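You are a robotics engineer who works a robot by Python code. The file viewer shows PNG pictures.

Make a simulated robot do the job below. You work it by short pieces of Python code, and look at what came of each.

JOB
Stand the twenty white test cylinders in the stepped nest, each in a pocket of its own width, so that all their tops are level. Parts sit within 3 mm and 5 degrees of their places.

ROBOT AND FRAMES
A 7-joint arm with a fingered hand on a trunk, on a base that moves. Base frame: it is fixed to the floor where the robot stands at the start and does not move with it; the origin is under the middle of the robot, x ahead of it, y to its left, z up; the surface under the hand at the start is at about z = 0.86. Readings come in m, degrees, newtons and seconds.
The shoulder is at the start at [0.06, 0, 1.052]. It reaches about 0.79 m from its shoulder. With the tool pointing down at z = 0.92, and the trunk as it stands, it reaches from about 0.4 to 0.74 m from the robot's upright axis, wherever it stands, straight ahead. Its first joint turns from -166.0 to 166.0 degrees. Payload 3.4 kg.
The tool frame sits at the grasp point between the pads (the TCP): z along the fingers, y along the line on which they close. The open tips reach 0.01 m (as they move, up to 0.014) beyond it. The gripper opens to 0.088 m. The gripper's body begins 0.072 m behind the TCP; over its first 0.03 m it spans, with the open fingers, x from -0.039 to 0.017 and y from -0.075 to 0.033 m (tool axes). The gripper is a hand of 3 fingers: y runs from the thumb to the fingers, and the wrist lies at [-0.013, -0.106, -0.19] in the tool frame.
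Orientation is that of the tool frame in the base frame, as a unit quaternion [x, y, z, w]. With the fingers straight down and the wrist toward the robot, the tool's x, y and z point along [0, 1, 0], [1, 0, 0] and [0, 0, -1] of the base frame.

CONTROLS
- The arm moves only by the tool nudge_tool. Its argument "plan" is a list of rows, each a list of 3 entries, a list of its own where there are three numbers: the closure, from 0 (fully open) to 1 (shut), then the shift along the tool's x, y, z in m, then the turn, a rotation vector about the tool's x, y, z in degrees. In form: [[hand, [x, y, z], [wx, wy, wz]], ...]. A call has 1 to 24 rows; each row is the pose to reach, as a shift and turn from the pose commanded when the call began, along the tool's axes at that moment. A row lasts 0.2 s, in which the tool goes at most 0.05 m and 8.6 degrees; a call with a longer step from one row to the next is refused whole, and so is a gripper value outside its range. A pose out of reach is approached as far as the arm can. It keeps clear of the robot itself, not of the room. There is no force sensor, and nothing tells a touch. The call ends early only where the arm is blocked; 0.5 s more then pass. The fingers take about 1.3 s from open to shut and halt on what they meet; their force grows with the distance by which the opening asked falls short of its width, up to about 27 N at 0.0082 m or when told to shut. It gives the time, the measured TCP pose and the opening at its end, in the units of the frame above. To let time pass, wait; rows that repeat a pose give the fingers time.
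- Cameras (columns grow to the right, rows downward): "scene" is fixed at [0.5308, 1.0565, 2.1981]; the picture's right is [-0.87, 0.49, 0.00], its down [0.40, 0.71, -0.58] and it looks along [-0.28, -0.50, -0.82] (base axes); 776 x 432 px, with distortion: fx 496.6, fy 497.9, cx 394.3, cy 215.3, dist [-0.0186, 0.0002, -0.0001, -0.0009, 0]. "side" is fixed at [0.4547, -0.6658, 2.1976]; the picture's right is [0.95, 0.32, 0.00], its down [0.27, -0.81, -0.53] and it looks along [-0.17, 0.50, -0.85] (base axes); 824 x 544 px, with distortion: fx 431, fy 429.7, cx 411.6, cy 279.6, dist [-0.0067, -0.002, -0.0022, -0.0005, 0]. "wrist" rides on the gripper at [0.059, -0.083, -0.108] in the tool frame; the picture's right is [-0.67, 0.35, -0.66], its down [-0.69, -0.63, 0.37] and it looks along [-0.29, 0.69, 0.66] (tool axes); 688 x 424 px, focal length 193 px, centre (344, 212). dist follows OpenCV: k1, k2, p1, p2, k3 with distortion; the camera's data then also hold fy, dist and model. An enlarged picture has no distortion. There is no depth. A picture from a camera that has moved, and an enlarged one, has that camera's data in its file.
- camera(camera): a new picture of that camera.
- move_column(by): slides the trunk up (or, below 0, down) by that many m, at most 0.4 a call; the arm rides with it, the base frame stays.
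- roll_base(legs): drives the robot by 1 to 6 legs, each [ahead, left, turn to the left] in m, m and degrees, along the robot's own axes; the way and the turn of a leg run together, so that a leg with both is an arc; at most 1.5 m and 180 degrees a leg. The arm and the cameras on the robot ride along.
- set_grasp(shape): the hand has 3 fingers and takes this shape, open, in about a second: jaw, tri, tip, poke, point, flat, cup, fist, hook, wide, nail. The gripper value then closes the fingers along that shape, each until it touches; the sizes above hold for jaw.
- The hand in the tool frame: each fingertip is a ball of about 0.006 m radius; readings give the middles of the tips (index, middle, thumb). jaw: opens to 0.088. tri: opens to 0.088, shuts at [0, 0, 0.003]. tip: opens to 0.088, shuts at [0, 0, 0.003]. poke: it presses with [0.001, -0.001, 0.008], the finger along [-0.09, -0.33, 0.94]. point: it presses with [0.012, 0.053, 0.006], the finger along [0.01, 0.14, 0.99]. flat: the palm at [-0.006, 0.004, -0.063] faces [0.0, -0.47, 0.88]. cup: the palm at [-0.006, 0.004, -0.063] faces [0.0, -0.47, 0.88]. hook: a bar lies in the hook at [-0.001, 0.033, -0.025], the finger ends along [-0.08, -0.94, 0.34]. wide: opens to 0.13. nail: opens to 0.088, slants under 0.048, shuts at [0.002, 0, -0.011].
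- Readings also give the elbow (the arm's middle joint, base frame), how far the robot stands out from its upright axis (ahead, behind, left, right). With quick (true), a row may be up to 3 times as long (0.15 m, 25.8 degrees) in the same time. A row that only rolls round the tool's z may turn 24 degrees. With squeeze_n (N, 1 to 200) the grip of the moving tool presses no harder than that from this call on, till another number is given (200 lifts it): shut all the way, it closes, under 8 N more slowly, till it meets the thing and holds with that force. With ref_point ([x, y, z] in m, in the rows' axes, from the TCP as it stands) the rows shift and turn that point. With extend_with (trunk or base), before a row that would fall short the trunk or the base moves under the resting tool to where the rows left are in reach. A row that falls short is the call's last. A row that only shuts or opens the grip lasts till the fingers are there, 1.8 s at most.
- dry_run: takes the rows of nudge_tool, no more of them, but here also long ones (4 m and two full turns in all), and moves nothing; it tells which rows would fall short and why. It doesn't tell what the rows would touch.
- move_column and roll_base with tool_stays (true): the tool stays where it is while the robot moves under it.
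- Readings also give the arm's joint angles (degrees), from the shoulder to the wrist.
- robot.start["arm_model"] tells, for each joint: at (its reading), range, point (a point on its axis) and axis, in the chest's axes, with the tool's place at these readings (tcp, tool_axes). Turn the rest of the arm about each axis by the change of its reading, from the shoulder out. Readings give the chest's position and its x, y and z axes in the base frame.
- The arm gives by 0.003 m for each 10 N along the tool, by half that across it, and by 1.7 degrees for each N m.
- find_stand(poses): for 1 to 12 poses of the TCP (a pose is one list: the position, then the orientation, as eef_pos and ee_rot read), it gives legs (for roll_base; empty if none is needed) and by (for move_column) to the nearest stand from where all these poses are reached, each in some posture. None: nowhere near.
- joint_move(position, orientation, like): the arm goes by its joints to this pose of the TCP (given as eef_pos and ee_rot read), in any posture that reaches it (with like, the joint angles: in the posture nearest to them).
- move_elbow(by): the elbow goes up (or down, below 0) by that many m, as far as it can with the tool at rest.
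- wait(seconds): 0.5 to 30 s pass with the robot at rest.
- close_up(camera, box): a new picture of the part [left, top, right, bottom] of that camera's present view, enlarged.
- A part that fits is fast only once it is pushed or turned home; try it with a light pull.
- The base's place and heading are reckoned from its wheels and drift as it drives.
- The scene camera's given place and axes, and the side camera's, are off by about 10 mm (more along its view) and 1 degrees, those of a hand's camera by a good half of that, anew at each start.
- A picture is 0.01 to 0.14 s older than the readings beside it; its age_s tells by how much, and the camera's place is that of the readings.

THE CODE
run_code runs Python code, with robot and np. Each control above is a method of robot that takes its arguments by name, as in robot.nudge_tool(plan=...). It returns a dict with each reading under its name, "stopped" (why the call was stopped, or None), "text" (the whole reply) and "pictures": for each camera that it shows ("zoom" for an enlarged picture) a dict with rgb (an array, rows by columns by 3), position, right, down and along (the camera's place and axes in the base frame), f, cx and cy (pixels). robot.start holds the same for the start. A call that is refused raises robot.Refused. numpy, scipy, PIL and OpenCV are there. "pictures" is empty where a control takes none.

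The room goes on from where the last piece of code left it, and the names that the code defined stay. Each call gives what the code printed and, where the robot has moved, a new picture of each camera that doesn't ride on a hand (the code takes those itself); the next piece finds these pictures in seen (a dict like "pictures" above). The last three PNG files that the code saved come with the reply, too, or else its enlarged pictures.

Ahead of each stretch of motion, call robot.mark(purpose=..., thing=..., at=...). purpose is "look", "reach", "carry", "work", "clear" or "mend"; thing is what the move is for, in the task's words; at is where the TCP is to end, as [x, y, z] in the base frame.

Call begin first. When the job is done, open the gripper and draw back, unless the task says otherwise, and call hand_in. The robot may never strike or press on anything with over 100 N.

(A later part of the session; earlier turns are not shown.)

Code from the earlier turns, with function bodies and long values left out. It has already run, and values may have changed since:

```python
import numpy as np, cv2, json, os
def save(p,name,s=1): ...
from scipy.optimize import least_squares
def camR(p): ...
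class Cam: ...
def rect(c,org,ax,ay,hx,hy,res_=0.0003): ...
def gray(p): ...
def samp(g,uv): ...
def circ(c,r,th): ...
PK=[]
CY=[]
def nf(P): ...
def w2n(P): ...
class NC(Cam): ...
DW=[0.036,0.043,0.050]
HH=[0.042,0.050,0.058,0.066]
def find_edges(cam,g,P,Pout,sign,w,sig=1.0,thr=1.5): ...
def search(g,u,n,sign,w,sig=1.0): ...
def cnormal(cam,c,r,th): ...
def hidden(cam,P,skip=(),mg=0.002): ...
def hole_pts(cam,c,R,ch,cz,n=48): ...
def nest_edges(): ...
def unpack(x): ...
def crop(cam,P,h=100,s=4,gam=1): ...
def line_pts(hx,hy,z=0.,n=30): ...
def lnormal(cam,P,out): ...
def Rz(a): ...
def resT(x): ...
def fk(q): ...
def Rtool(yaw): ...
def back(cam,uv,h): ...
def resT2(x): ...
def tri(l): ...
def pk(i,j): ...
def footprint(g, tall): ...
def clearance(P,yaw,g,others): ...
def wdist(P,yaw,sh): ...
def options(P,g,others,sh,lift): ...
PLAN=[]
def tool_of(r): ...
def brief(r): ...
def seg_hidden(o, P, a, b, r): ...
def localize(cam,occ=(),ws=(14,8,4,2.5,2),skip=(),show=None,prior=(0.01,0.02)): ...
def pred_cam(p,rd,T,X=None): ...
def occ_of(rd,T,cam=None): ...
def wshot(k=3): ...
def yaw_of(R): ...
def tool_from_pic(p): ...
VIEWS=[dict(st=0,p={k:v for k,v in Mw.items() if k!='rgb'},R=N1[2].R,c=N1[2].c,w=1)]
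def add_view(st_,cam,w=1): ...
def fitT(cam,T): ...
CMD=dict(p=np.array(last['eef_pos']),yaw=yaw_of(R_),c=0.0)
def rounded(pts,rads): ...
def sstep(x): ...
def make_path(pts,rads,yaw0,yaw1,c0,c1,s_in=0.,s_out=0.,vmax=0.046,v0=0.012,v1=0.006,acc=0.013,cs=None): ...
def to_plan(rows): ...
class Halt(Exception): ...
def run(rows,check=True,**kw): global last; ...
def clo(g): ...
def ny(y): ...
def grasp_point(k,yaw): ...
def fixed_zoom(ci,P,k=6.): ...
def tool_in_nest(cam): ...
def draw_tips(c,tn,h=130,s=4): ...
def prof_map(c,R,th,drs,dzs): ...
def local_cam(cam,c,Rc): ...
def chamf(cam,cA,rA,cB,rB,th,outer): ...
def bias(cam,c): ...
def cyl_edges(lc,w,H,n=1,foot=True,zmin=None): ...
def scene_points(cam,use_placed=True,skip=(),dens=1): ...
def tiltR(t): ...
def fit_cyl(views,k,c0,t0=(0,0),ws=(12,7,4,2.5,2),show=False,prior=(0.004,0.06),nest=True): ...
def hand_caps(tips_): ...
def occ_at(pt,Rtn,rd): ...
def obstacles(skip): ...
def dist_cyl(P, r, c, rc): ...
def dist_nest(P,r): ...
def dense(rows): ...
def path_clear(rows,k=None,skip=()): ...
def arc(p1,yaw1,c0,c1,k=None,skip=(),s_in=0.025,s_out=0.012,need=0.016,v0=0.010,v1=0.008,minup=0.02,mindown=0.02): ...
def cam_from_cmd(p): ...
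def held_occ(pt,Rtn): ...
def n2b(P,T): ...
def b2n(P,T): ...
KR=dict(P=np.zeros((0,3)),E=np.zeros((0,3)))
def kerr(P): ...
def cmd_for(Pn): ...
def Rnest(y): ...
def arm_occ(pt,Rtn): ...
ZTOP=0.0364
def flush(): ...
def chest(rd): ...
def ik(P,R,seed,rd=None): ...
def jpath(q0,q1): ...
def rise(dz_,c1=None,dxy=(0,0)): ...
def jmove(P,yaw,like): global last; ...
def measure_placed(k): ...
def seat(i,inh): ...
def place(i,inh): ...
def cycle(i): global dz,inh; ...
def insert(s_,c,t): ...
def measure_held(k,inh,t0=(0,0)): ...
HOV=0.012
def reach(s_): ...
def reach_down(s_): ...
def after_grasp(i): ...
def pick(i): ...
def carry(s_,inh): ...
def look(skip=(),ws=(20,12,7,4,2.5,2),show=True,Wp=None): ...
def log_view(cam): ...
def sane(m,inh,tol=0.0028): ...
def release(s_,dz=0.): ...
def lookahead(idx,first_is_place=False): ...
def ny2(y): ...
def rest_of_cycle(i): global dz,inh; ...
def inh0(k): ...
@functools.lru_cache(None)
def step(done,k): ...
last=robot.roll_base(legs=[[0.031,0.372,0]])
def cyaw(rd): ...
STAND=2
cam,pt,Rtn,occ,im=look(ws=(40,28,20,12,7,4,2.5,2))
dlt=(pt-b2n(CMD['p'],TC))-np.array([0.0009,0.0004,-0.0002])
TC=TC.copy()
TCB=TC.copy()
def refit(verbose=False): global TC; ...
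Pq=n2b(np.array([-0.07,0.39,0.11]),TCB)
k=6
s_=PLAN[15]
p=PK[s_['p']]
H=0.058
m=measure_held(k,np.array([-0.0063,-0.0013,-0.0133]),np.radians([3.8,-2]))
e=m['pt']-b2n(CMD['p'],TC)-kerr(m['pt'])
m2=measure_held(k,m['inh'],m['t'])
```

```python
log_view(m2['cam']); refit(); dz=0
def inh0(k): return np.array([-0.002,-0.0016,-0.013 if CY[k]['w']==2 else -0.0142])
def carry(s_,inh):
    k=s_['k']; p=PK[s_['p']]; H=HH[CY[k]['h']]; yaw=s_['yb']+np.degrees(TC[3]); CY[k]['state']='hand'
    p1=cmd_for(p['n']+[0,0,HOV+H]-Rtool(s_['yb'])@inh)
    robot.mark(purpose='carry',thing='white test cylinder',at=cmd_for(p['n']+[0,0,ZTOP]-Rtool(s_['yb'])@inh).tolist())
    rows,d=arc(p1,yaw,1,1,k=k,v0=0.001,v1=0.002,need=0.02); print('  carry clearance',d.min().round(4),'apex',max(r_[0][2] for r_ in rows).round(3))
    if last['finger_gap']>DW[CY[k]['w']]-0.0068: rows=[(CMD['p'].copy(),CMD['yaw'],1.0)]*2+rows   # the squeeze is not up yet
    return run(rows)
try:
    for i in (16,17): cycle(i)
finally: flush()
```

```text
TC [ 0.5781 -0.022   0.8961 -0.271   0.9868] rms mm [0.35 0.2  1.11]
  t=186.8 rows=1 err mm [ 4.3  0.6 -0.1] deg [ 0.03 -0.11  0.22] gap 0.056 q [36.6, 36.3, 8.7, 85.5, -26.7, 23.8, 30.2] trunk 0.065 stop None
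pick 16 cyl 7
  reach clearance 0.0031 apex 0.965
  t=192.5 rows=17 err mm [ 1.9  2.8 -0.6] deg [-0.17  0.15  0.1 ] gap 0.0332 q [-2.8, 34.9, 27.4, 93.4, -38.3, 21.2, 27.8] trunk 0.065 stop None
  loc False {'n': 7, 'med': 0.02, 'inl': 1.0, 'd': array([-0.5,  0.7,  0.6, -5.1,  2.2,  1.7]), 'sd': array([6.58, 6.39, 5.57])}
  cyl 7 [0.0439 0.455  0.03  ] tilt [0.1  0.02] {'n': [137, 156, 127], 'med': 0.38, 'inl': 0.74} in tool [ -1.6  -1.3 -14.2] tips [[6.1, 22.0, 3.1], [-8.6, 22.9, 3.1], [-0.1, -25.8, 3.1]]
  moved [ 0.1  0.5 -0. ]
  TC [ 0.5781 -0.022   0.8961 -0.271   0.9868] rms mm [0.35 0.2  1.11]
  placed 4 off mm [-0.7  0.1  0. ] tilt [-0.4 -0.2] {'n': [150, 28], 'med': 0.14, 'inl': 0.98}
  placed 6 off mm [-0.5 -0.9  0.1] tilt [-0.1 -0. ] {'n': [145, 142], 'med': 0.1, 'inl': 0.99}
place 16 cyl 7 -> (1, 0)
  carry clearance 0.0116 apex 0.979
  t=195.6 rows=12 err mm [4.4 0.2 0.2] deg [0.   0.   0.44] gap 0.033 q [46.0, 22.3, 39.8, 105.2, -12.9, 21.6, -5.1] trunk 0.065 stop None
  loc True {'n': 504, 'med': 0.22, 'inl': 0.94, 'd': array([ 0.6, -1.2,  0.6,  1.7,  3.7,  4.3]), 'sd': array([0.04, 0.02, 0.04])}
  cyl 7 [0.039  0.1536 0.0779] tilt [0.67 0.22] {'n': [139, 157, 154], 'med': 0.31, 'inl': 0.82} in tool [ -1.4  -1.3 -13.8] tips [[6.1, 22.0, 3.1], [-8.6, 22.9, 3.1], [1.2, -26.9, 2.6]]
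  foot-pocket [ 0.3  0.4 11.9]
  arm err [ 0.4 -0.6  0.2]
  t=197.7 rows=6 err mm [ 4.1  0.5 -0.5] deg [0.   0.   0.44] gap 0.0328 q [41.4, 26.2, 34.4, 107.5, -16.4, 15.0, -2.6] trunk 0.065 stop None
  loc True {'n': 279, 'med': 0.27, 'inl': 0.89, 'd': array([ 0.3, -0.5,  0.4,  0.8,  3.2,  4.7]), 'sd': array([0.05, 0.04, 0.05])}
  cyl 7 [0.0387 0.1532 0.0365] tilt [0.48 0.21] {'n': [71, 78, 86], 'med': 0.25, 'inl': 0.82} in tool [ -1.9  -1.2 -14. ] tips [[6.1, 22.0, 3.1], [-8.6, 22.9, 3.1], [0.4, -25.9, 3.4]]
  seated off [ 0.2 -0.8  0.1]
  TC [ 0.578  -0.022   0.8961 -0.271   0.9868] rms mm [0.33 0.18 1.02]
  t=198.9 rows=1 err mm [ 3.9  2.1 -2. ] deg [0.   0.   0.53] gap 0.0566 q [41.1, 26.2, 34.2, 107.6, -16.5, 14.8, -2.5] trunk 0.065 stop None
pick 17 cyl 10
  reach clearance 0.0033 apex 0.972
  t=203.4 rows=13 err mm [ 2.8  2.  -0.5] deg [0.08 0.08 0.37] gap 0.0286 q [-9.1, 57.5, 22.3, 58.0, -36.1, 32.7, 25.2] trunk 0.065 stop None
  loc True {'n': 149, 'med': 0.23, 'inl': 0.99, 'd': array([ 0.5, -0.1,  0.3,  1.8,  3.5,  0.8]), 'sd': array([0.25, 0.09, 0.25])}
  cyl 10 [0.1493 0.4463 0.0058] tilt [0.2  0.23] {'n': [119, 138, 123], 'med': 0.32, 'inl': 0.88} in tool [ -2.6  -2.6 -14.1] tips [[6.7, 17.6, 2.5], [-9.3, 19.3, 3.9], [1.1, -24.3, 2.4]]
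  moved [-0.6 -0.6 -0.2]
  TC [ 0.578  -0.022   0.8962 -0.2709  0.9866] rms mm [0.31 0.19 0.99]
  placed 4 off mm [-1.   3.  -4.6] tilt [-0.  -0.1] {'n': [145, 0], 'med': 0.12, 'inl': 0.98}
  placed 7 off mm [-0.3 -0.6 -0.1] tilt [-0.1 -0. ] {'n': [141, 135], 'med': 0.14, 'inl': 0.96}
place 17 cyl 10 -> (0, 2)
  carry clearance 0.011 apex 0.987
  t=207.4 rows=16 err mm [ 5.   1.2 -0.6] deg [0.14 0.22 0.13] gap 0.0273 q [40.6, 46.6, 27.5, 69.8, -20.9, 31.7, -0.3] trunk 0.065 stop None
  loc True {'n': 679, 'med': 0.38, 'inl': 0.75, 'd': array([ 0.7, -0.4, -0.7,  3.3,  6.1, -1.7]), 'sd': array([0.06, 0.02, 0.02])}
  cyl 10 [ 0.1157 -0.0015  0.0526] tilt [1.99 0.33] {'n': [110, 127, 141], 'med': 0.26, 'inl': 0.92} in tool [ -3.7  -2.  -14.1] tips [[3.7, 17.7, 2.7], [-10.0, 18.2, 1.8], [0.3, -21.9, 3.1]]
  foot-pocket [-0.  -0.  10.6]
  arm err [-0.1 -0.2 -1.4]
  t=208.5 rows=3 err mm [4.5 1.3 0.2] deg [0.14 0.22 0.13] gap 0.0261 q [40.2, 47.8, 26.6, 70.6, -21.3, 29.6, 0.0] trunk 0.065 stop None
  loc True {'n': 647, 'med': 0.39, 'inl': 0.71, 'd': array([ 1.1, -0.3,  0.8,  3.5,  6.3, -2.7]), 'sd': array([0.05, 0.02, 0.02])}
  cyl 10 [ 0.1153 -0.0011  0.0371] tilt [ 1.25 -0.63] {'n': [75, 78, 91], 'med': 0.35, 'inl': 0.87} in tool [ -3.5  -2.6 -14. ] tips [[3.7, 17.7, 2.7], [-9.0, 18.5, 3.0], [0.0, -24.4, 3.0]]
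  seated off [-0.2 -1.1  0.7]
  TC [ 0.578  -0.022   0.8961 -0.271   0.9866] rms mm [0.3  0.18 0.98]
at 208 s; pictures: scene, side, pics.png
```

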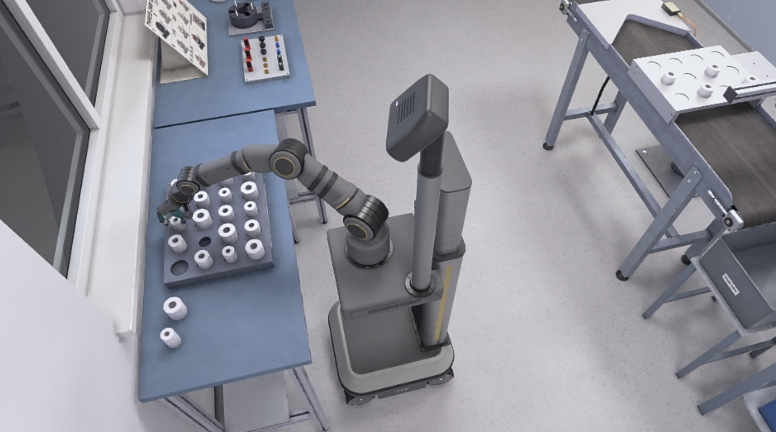

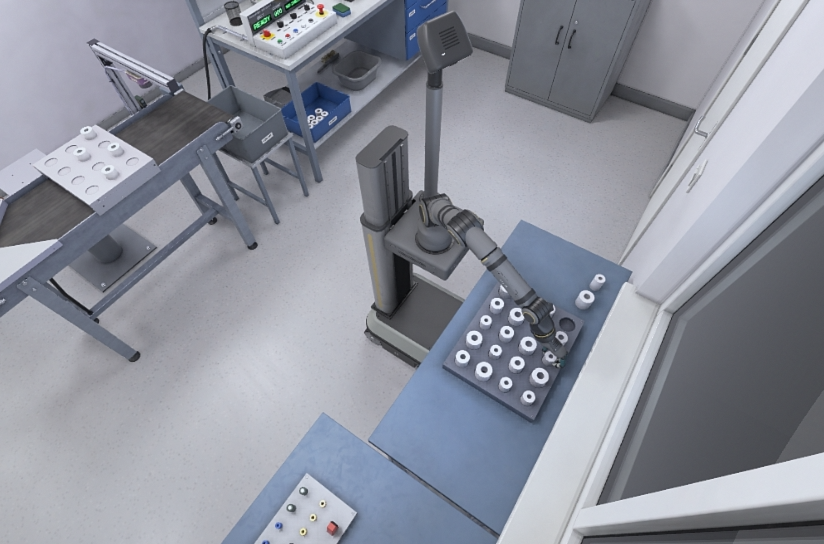

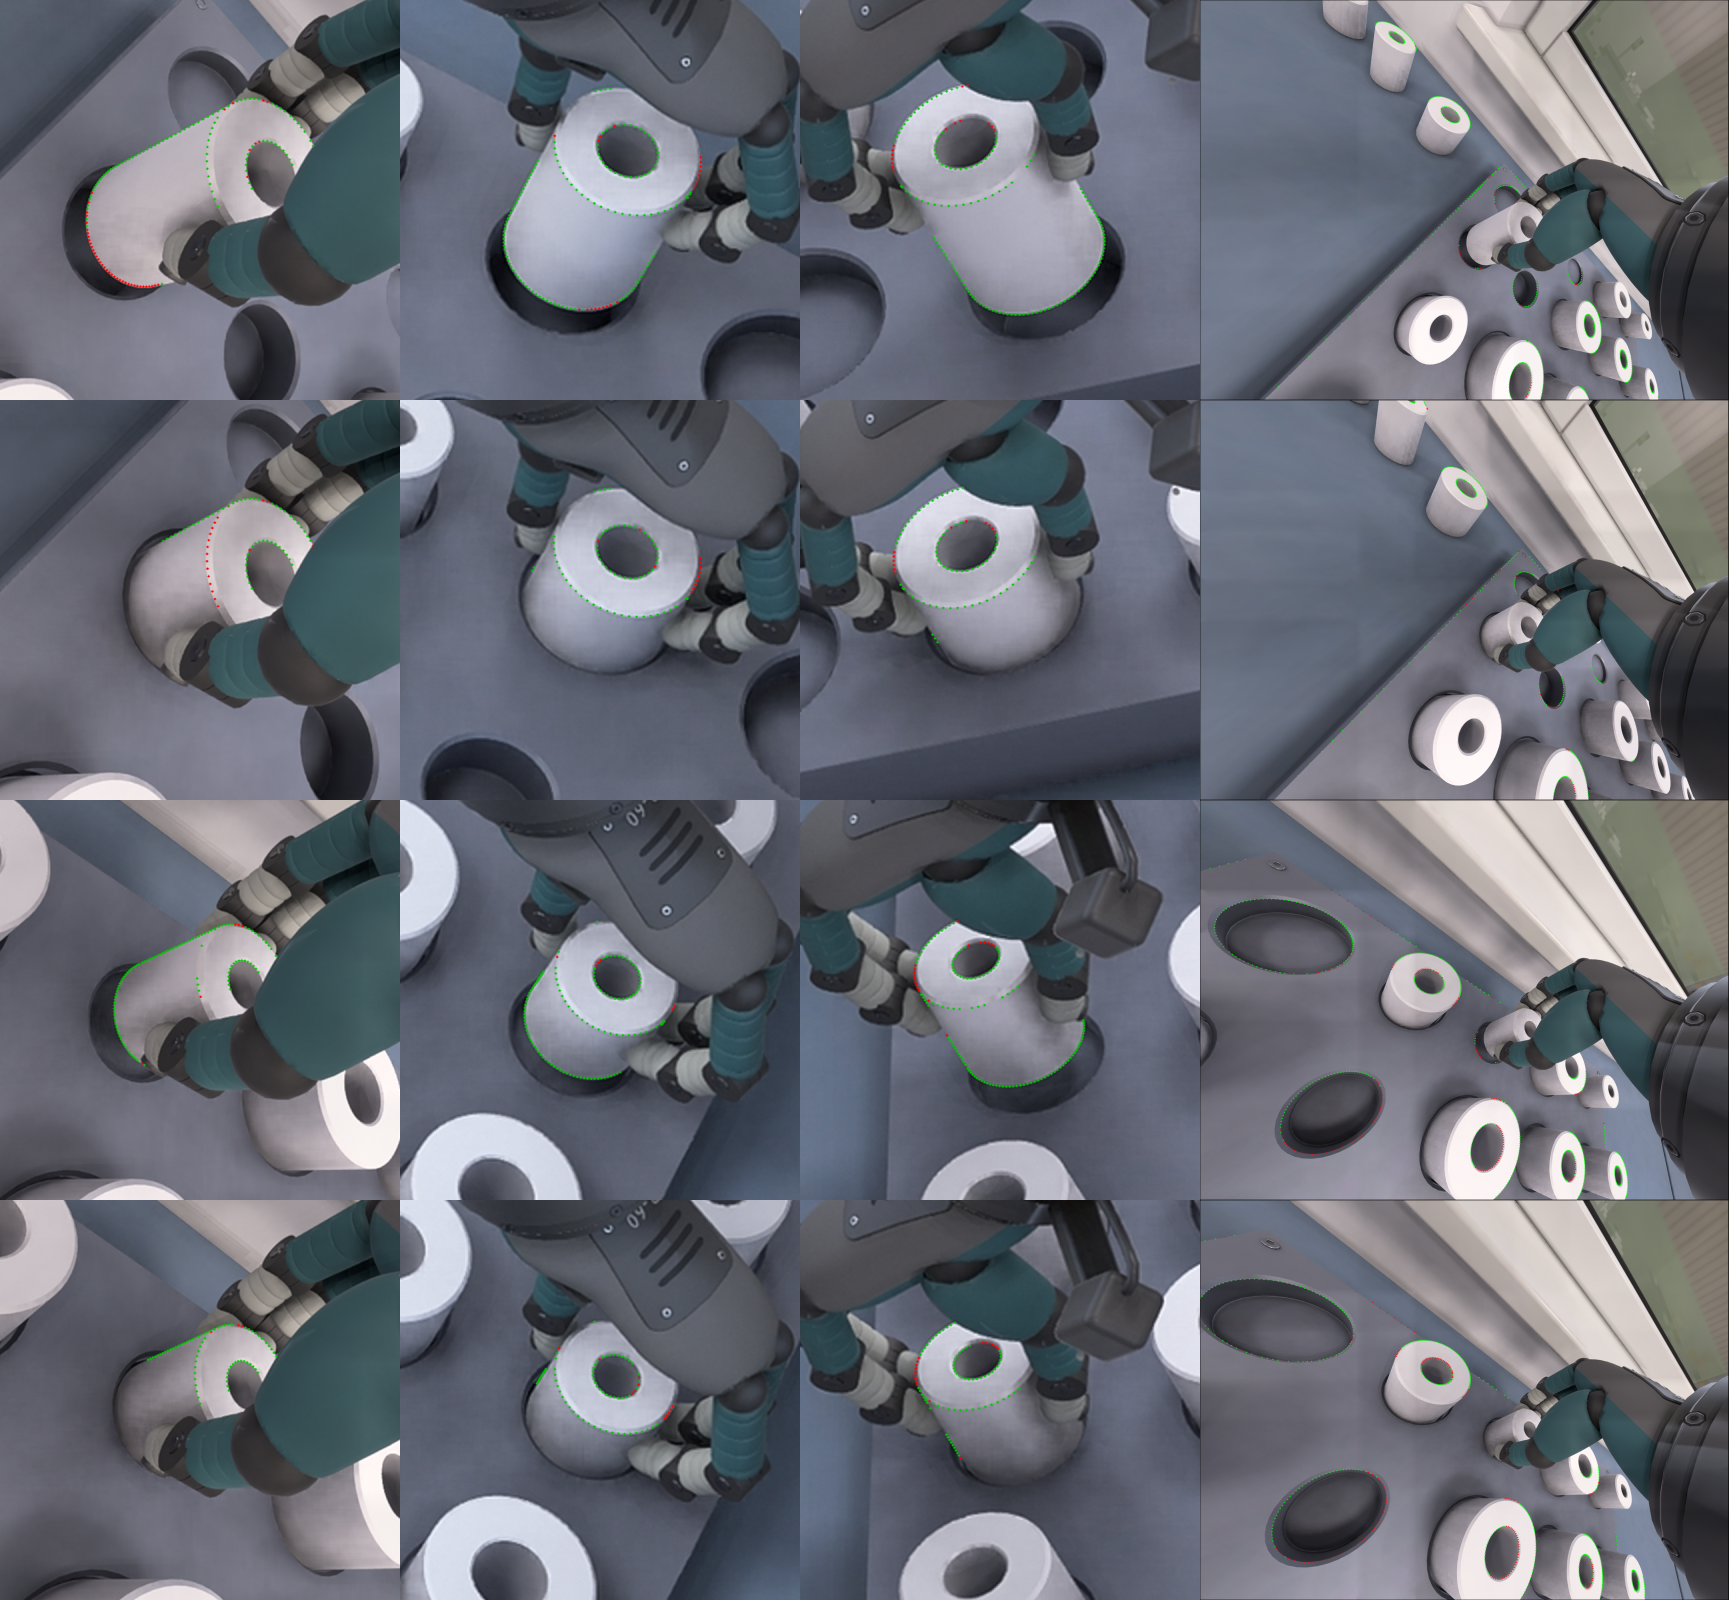

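```python
try:
    for i in (18,19): cycle(i)
finally: flush()
```

```text
t=209.7 rows=1 err mm [3.8 2.7 0.1] deg [0.14 0.22 0.13] gap 0.0493 q [40.2, 47.9, 26.6, 70.7, -21.3, 29.5, 0.0] trunk 0.065 stop None
pick 18 cyl 8
  reach clearance 0.0031 apex 0.964
  t=213.9 rows=12 err mm [ 4.4  0.6 -1.8] deg [-0.08 -0.08  0.35] gap 0.0422 q [15.7, 44.6, 27.8, 81.3, -29.1, 22.7, 9.4] trunk 0.065 stop None
  loc True {'n': 233, 'med': 0.19, 'inl': 0.95, 'd': array([ 0.6, -1.3, -0.9, -2.2, -2.6,  1.1]), 'sd': array([0.1 , 0.11, 0.08])}
  cyl 8 [0.1321 0.2839 0.0139] tilt [0.03 0.21] {'n': [133, 133, 131], 'med': 0.37, 'inl': 0.88} in tool [ -0.5   0.8 -13.4] tips [[4.8, 28.1, 3.6], [-8.6, 29.0, 2.8], [-0.4, -27.9, 2.9]]
  moved [ 3.   0.6 -0.1]
  TC [ 0.578  -0.0219  0.8962 -0.2704  0.9867] rms mm [0.38 0.5  1.01]
  placed 4 off mm [-0.6 -0.   0.2] tilt [-0.3 -0.1] {'n': [150, 121], 'med': 0.15, 'inl': 0.98}
  placed 10 off mm [-0.2 -0.8  0.1] tilt [ 0.  -0.1] {'n': [158, 155], 'med': 0.18, 'inl': 0.96}
place 18 cyl 8 -> (0, 0)
  carry clearance 0.0124 apex 0.964
  t=216.2 rows=8 err mm [ 2.5  0.7 -1.1] deg [-0.41  0.07  0.28] gap 0.0412 q [43.3, 45.5, 45.5, 78.9, -17.5, 34.1, -25.0] trunk 0.065 stop None
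  loc True {'n': 488, 'med': 0.24, 'inl': 0.84, 'd': array([-0.8, -0.7, -0.4, -4.4,  0.3,  1.9]), 'sd': array([0.04, 0.02, 0.03])}
  cyl 8 [0.1142 0.1527 0.0619] tilt [-0.11  0.4 ] {'n': [127, 135, 154], 'med': 0.31, 'inl': 0.82} in tool [ -0.6   0.2 -13.6] tips [[5.5, 26.9, 2.5], [-10.1, 26.8, 2.9], [0.1, -28.1, 1.9]]
  foot-pocket [-1.6 -1.4 11.9]
  arm err [-0.8 -1.  -0.3]
  t=217.5 rows=4 err mm [3.7 1.6 0.3] deg [-0.41  0.07  0.28] gap 0.0407 q [43.3, 48.7, 45.8, 79.7, -21.2, 31.2, -23.4] trunk 0.065 stop None
  loc True {'n': 458, 'med': 0.27, 'inl': 0.82, 'd': array([-0.1, -0.4, -0.1, -4.1,  0.4,  1.9]), 'sd': array([0.03, 0.02, 0.03])}
  cyl 8 [0.1158 0.1538 0.0365] tilt [ 0.1  -0.06] {'n': [76, 74, 88], 'med': 0.28, 'inl': 0.79} in tool [ -0.6  -0.  -13.8] tips [[5.5, 26.9, 2.5], [-8.5, 26.6, 2.9], [0.1, -28.1, 1.9]]
  seated off [ 0.3 -0.2  0.1]
  TC [ 0.5781 -0.0218  0.8962 -0.2703  0.9866] rms mm [0.36 0.56 0.96]
  t=218.7 rows=1 err mm [3.9 1.9 0. ] deg [-0.41  0.07  0.28] gap 0.063 q [43.2, 48.7, 45.8, 79.7, -21.2, 31.2, -23.3] trunk 0.065 stop None
pick 19 cyl 9
  reach clearance 0.0041 apex 0.973
  t=222.8 rows=11 err mm [ 2.7  2.3 -0.5] deg [0.   0.16 0.56] gap 0.0284 q [0.3, 47.9, 22.7, 71.9, -32.8, 28.2, 21.4] trunk 0.065 stop None
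  loc False {'n': 12, 'med': 0.06, 'inl': 0.83, 'd': array([   1.5,    2.6,  -33. , -134.1,    4.9,   13.8]), 'sd': array([7.61, 9.92, 4.96])}
  cyl 9 [0.1403 0.3715 0.0227] tilt [-0.87  0.92] {'n': [88, 181, 120], 'med': 0.54, 'inl': 0.67} in tool [ -4.1  -1.  -14.9] tips [[5.3, 18.0, 2.9], [-9.4, 20.8, 3.3], [1.3, -22.6, 2.1]]
  moved [ 1.  -1.9  0.7]
  TC [ 0.5781 -0.0218  0.8962 -0.2703  0.9866] rms mm [0.36 0.56 0.96]
  placed 8 off mm [ 0.1 -0.3 -0. ] tilt [-0.2 -0.1] {'n': [150, 81], 'med': 0.13, 'inl': 0.94}
place 19 cyl 9 -> (1, 1)
  carry clearance 0.0102 apex 1.002
  t=226.1 rows=13 err mm [ 3.3  1.5 -1.7] deg [0.19 0.13 0.24] gap 0.0 q [44.4, 24.0, 29.4, 102.3, -9.8, 20.5, -5.2] trunk 0.065 stop None
  loc True {'n': 854, 'med': 0.3, 'inl': 0.83, 'd': array([-0.6, -1.1, -1.7,  3.5,  3.5, -0.2]), 'sd': array([0.03, 0.02, 0.02])}
  cyl 9 [0.0377 0.0793 0.0553] tilt [-1.54 -0.56] {'n': [12, 20, 14], 'med': 0.74, 'inl': 0.52} in tool [-1.  -1.2 -2.4] tips [[4.0, 0.5, 2.2], [-9.1, 2.9, 2.9], [-2.1, 1.9, 1.7]]
  foot-pocket [-0.2  0.8 -2.7]
Traceback (most recent call last):
  File "code31", line 30, in cycle
    PICS.pop(); dz=place(i,inh)
                   ~~~~~^^^^^^^
  File "code31", line 24, in place
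    s_=PLAN[i]; p=PK[s_['p']]; print('place',i,'cyl',s_['k'],'->',(p['i'],p['j'])); carry(s_,inh); return seat(i,inh)
                                                                                                          ~~~~^^^^^^^
  File "code31", line 15, in seat
    m=measure_held(k,inh); PICS.append(m['pic']); b=m['c']-tiltR(m['t'])[:,2]*H; print('  foot-pocket',((b-p['n'])*1000).round(1)); sane(m,inh)
                                                                                                                                    ~~~~^^^^^^^
  File "code34", line 13, in sane
    if m['info']['inl']<(0.6 if m['cam'].good else 0.4) or sum(m['info']['n'])<100 or np.abs(m['inh']-inh).max()>tol or np.degrees(np.linalg.norm(m['t']))>3.2: raise Halt('doubtful measurement')
                                                                                                                                                                ^^^^^^^^^^^^^^^^^^^^^^^^^^^^^^^^^^
Halt: doubtful measurement
at 230 s; pictures: scene, side, pics.png
```

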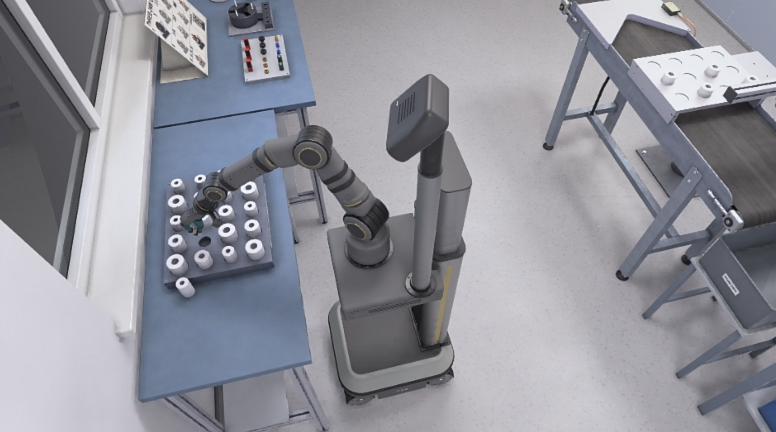

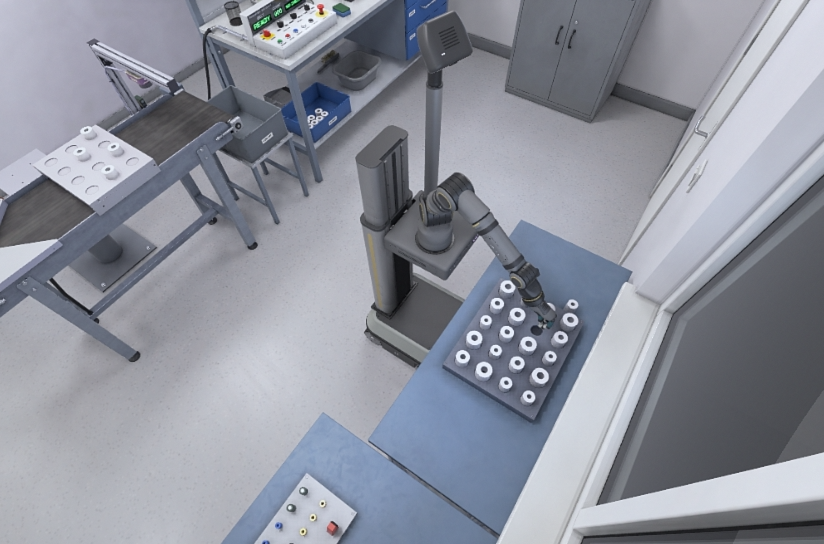

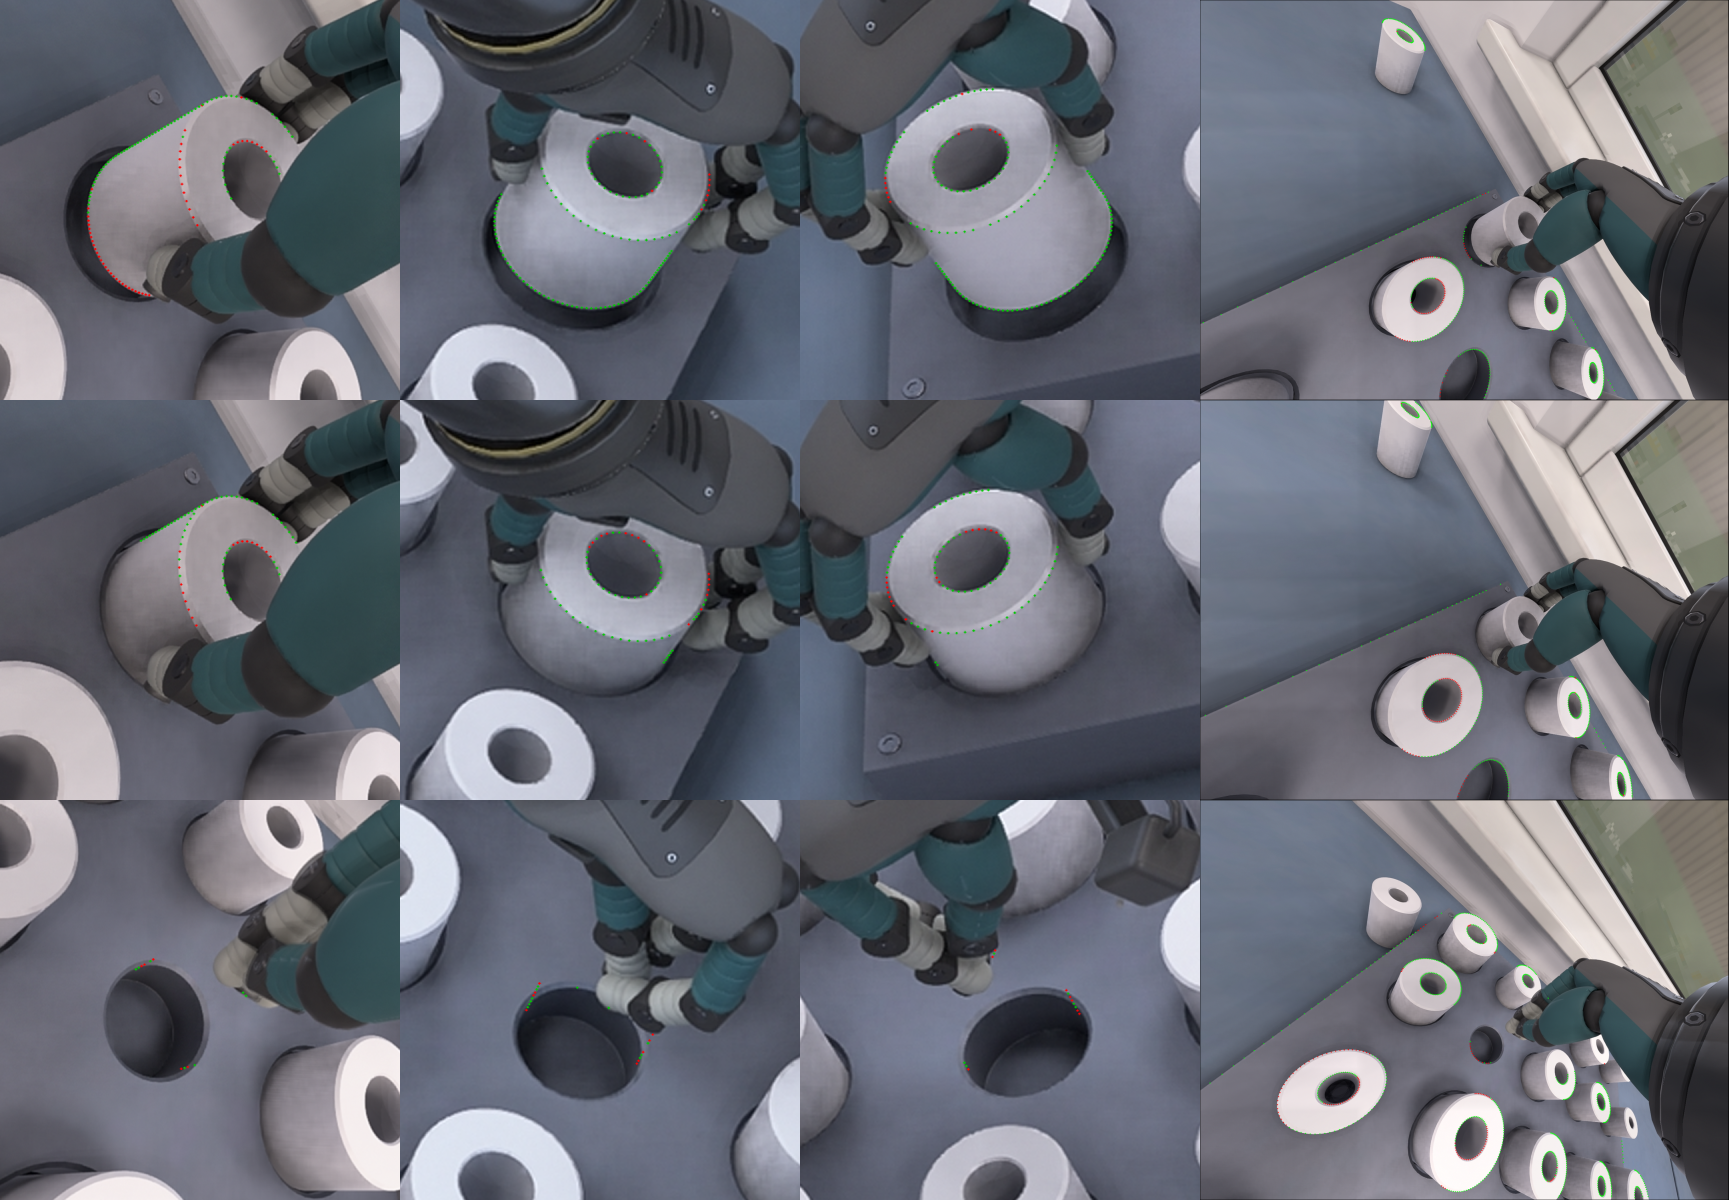

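```python
P=np.array([0.11,0.225,0.0]); zs=[fixed_zoom(0,P),fixed_zoom(1,P)]
CY[9]['state']='hand'
cam,pt,Rtn,occ,im=look(skip=(9,))
save(np.hstack([crop(zs[0],P,110,3),crop(zs[1],P,110,3),crop(cam,P,165,2)]),'a.png')
print([c.proj(P).astype(int) for c in zs+[cam]]); print(last['text'])
```

```text
loc True {'n': 856, 'med': 0.3, 'inl': 0.82, 'd': array([-0.6, -1.1, -1.6,  3.7,  3.2, -0.2]), 'sd': array([0.03, 0.02, 0.02])}
[array([408, 269]), array([392, 215]), array([633, 336])]
clock: 226.1
eef_pos: [0.6406, 0.0459, 0.948]
ee_rot: [0.833, 0.554, 0.0, -0.002]
finger_gap: 0.0
shape: jaw
fingertips: [[0.004, 0.0005, 0.0022], [-0.0091, 0.0029, 0.0029], [-0.0021, 0.0019, 0.0017]]
joint angles: [44.4, 24.0, 29.4, 102.3, -9.8, 20.5, -5.2]
elbow: [0.2903, 0.2, 1.2776]
joints allow a turn about the tool's z of: [130.0, -100.0]
trunk travel left (down, up): [-0.525, 0.065]
robot x, y, heading: [0.1475, 0.3189, -15.2]
stands out: [0.584, 0.271, 0.27, 0.251]
chest position: [0.1491, 0.3218, 1.0523]
chest axes: [[0.9649, -0.2627, 0.0002], [0.2627, 0.9649, -0.0002], [-0.0002, 0.0003, 1.0]]
at 233 s; pictures: a.png
```

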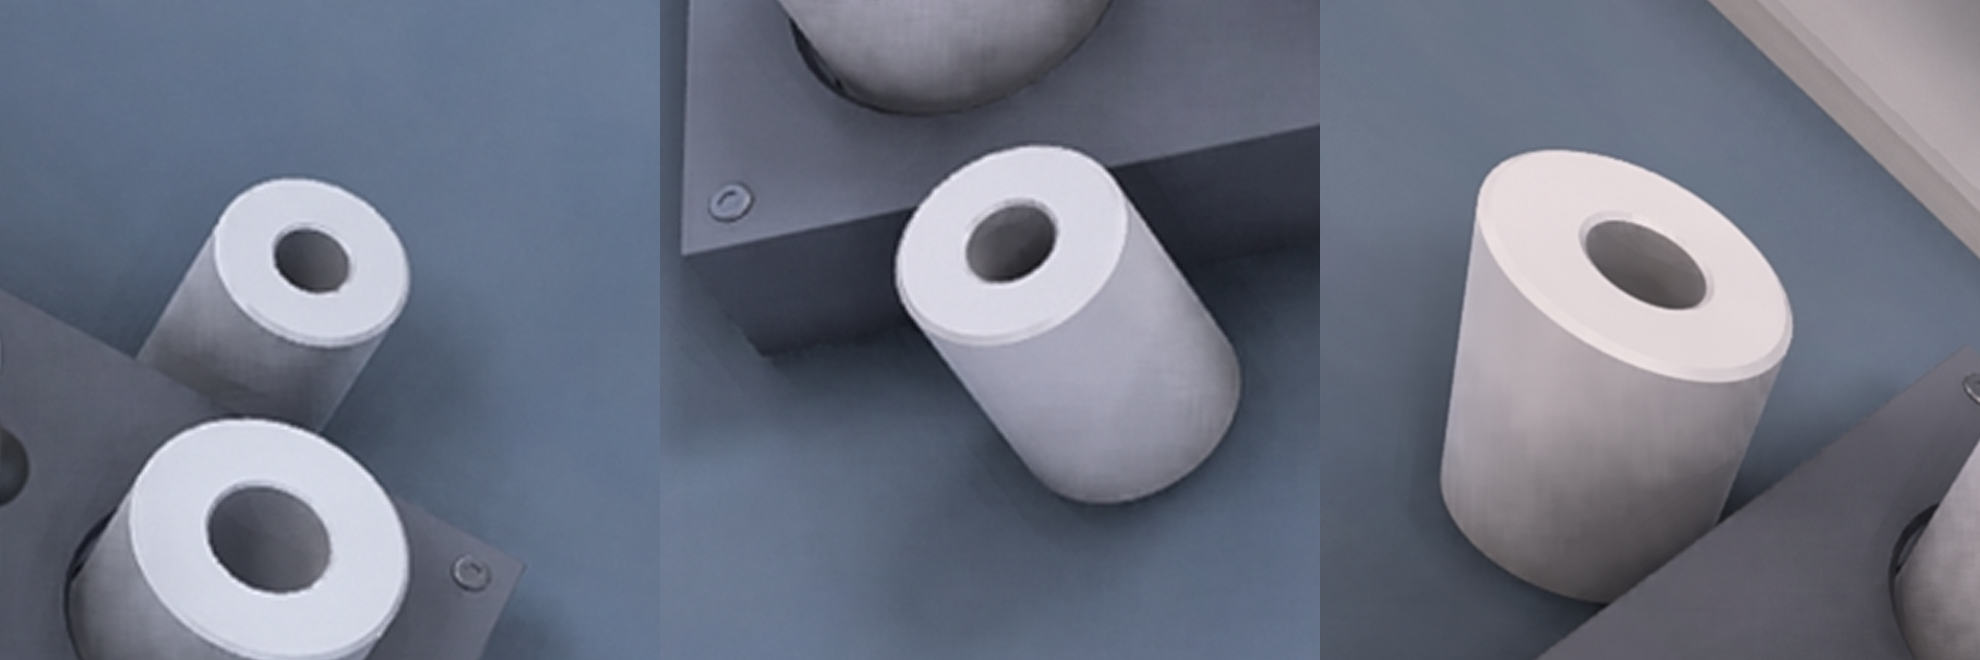

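```python
def uv_from(c,P,h,s_,xy): return c.proj(P).astype(int)-h+(np.array(xy)-(s_-1)/2)/s_
c0=tri([(zs[0],uv_from(zs[0],P,110,3,(312,260))),(zs[1],uv_from(zs[1],P,110,3,(1011-660,240))),(cam,uv_from(cam,P,165,2,(1645-1320,262)))]); print(c0)
class _N: pass
for rep in range(2):
    zs2=[fixed_zoom(0,P),fixed_zoom(1,P)]
    c,t,info,ims=fit_cyl([(z,[]) for z in zs2],9,c0,show=True); print(c,np.degrees(t),info,'foot',c-tiltR(t)[:,2]*0.058)
save(np.hstack(ims),'a.png')
for k in (8,7,16,4): measure_placed(k)
print(robot.camera(camera='wrist')['text'][:300])
```

```text
[0.0994 0.2226 0.0221]
[0.0997 0.2227 0.0222] [ 0.001 -0.002] {'n': [163, 217], 'med': 0.15, 'inl': 0.98} foot [ 0.0997  0.2227 -0.0358]
[0.0997 0.2227 0.0222] [0.003  0.0011] {'n': [164, 217], 'med': 0.14, 'inl': 0.98} foot [ 0.0997  0.2227 -0.0358]
  placed 8 off mm [ 0.1 -0.3 -0. ] tilt [-0.1 -0. ] {'n': [150, 149], 'med': 0.13, 'inl': 0.97}
  placed 7 off mm [-0.1 -1.2 -1. ] tilt [0.1 0.1] {'n': [0, 137], 'med': 0.11, 'inl': 1.0}
  placed 16 off mm [-0.2  0.7  0.1] tilt [-0.1 -0.1] {'n': [151, 146], 'med': 0.15, 'inl': 0.97}
  placed 4 off mm [-0.4 -0.8 -1. ] tilt [0.2 0. ] {'n': [5, 149], 'med': 0.11, 'inl': 0.98}
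taken
at 240 s; pictures: a.png
```

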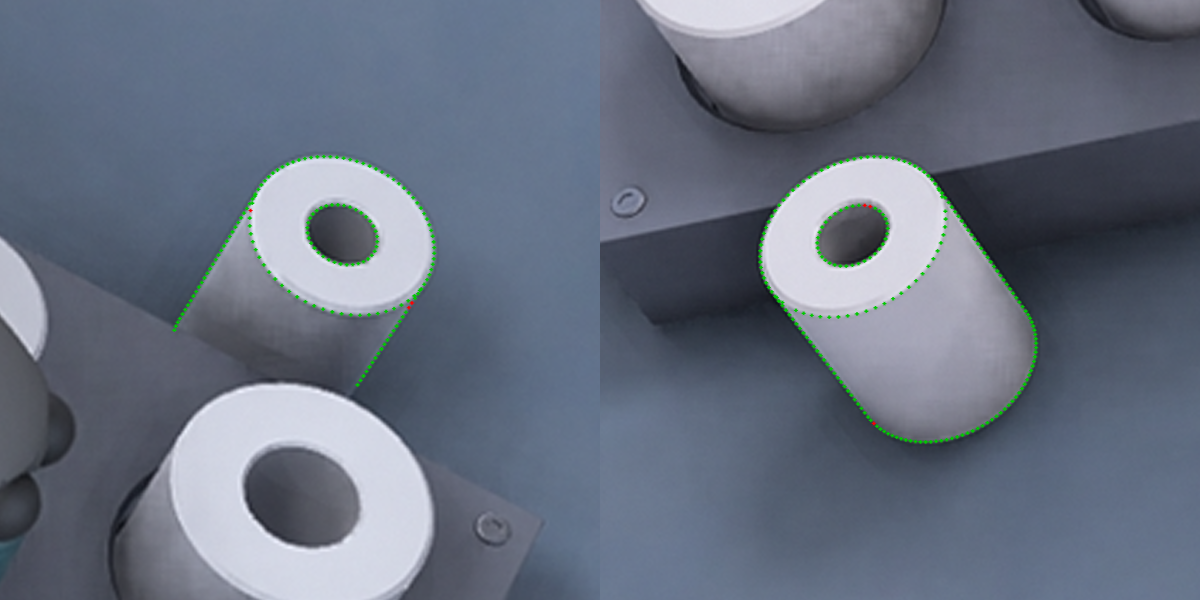

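```python
CY[9].update(state='table',n=np.array([0.0997,0.2227,0.0222])); PLAN[19]['ya']=7.5; SQ=14
IN9=np.array([-0.0003,-0.0008,-0.0145])
pg=cmd_for(CY[9]['n']-Rtool(7.5)@IN9); ph=pg+[0,0,0.034]
robot.mark(purpose='mend',thing='dropped white test cylinder',at=pg.tolist())
rows,d=arc(ph,ny2(7.5),1.0,clo(0.053),s_in=0.005,s_out=0.03,minup=0.03,mindown=0.03,v1=0.003,need=0.018); print(d.min(),len(rows))
run(rows)
cam,pt,Rtn,occ,im=look(); print('cyl in tool',(Rtn.T@(CY[9]['n']-pt)*1000).round(1),last['fingertips']); save(im,'a.png',0.7)
zs=[fixed_zoom(0,pt),fixed_zoom(1,pt)]; tn=pt+np.array(last['fingertips'])@Rtn.T
save(np.hstack([draw_tips(c_,tn,120,3) for c_ in zs]),'b.png')
```

```text
0.01246372305897826 7
  t=242.0 rows=7 err mm [ 4.3 -0.1 -0.8] deg [0.02 0.32 0.28] gap 0.0541 q [25.2, 33.9, 29.4, 90.3, -20.8, 24.0, 3.5] trunk 0.065 stop None
  loc True {'n': 308, 'med': 0.21, 'inl': 0.93, 'd': array([ 1.2, -0.5,  0.9, -0.8,  7.8,  1.8]), 'sd': array([0.09, 0.05, 0.05])}
cyl in tool [ 0.2 -1.  20.2] [[0.005, 0.033, 0.0032], [-0.0097, 0.0325, 0.0032], [-0.0002, -0.0334, 0.0026]]
at 242 s; pictures: scene, side, a.png, b.png
```

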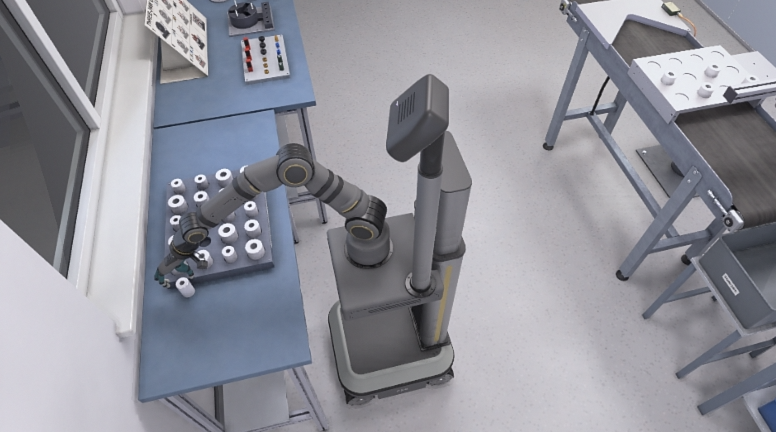

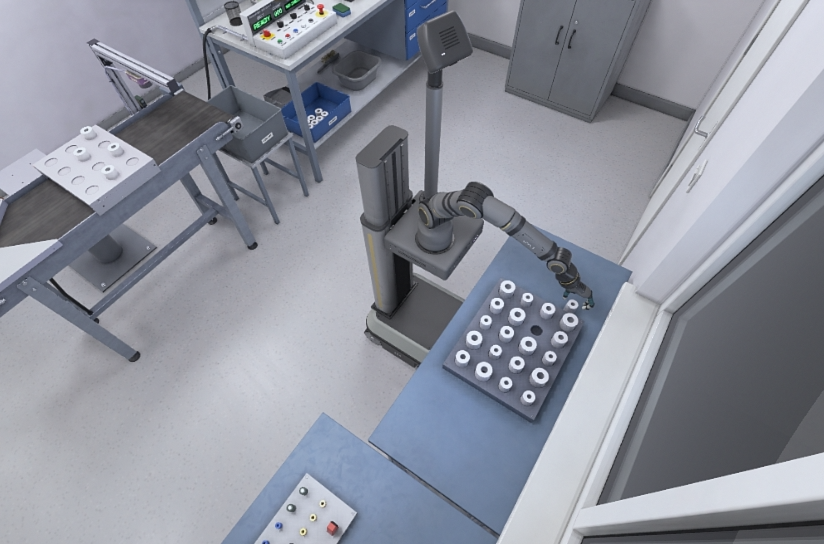

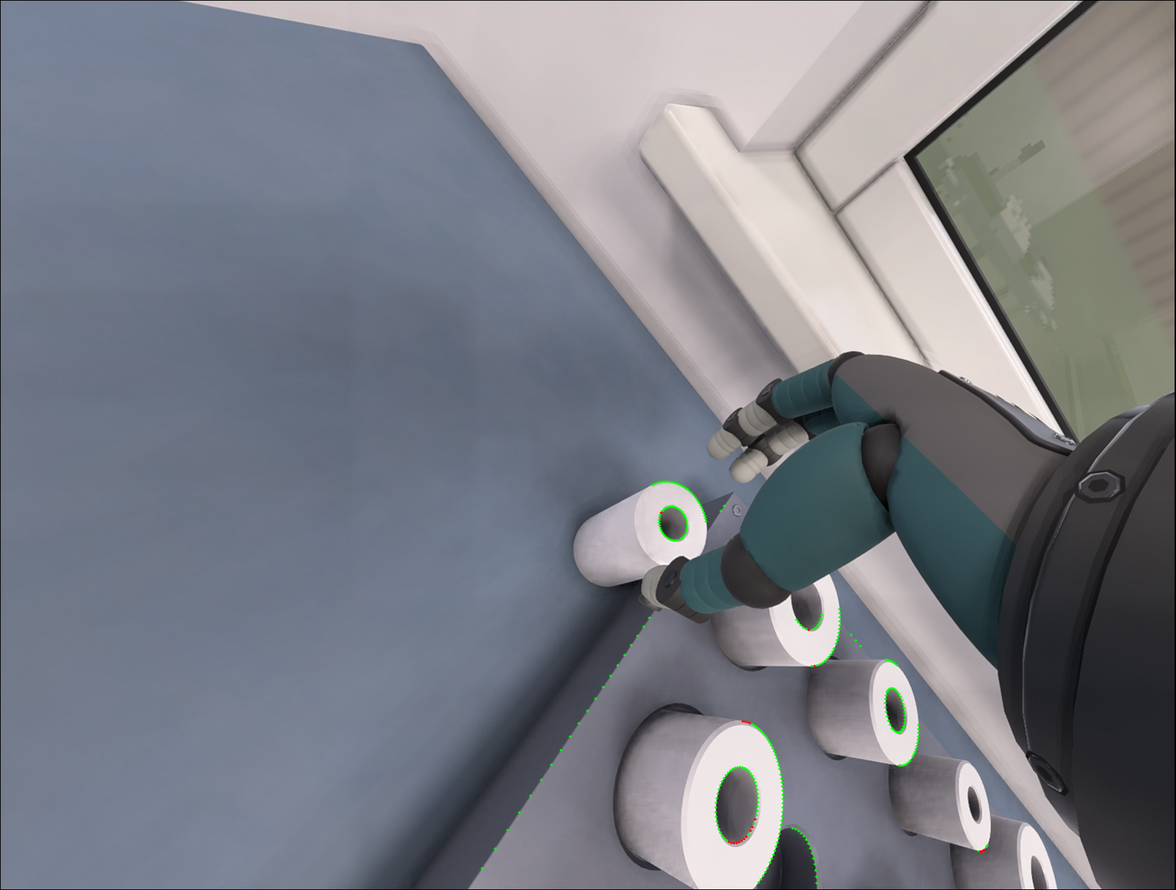

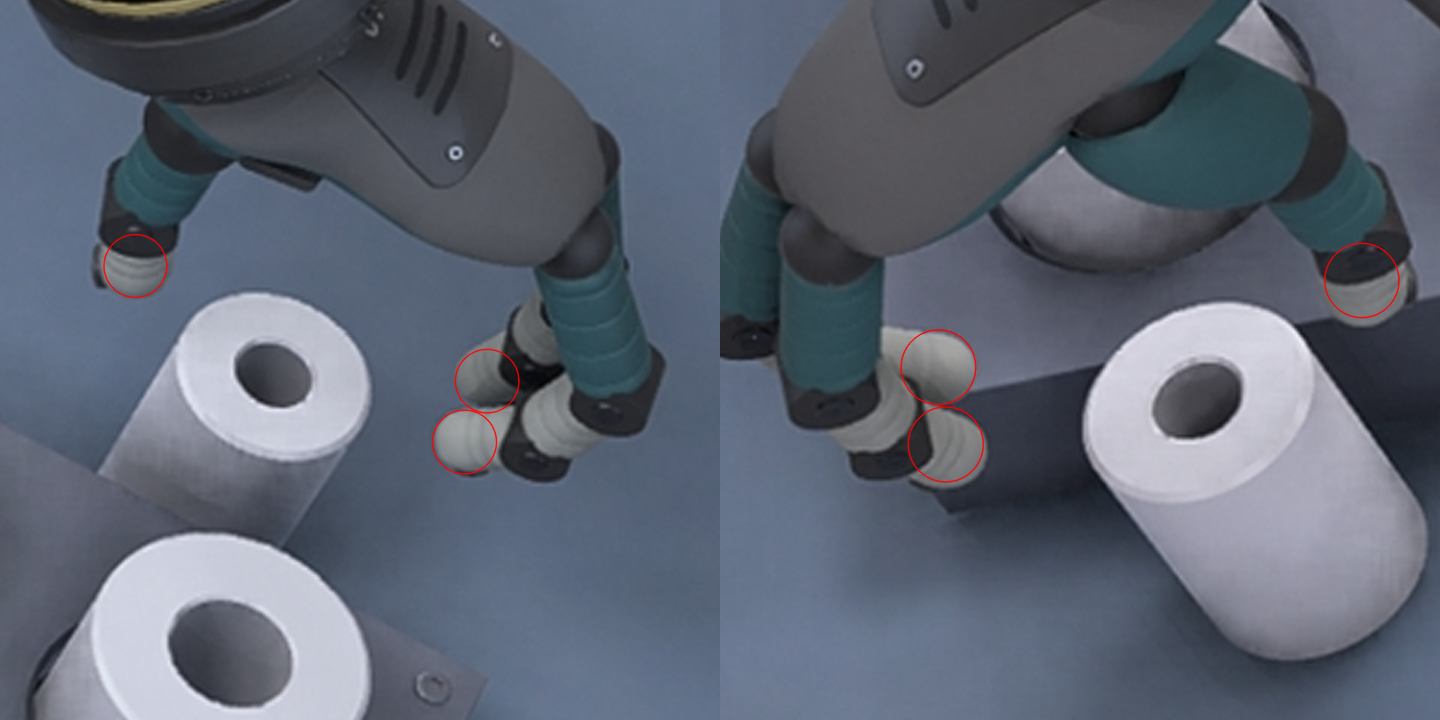

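```python
want=CY[9]['n']-Rtn@IN9; dv=TC[4]*Rz(TC[3])@(want-pt); dv[:2]*=0.6; print(dv)
p0=CMD['p'].copy(); rows=[(p0+[dv[0]*a,dv[1]*a,dv[2]*b],CMD['yaw'],CMD['c']) for a,b in ((0.7,0.28),(1,0.66),(1,0.92),(1,1))]
robot.mark(purpose='mend',thing='dropped white test cylinder',at=rows[-1][0].tolist())
run(rows+[(rows[-1][0],CMD['yaw'],1.0)],squeeze_n=SQ)
m=measure_held(9,IN9); save(np.hstack(m['ims']),'a.png'); inh=m['inh']
```

```text
[-0.0002  0.0003 -0.0342]
  t=244.8 rows=5 err mm [ 2.8  1.  -1.9] deg [0.02 0.32 0.28] gap 0.0289 q [22.9, 36.7, 26.3, 92.2, -22.5, 18.9, 5.2] trunk 0.065 stop None
  loc True {'n': 145, 'med': 0.24, 'inl': 0.78, 'd': array([ 0. , -0. ,  0.4, -3.5,  8.4,  4.4]), 'sd': array([0.13, 0.11, 0.12])}
  cyl 9 [0.0989 0.2224 0.0221] tilt [0.19 1.22] {'n': [139, 108, 155], 'med': 0.4, 'inl': 0.77} in tool [ -0.9  -0.8 -14.9] tips [[5.0, 19.0, 2.6], [-9.0, 18.5, 2.4], [0.6, -22.9, 2.3]]
at 245 s; pictures: scene, side, a.png
```

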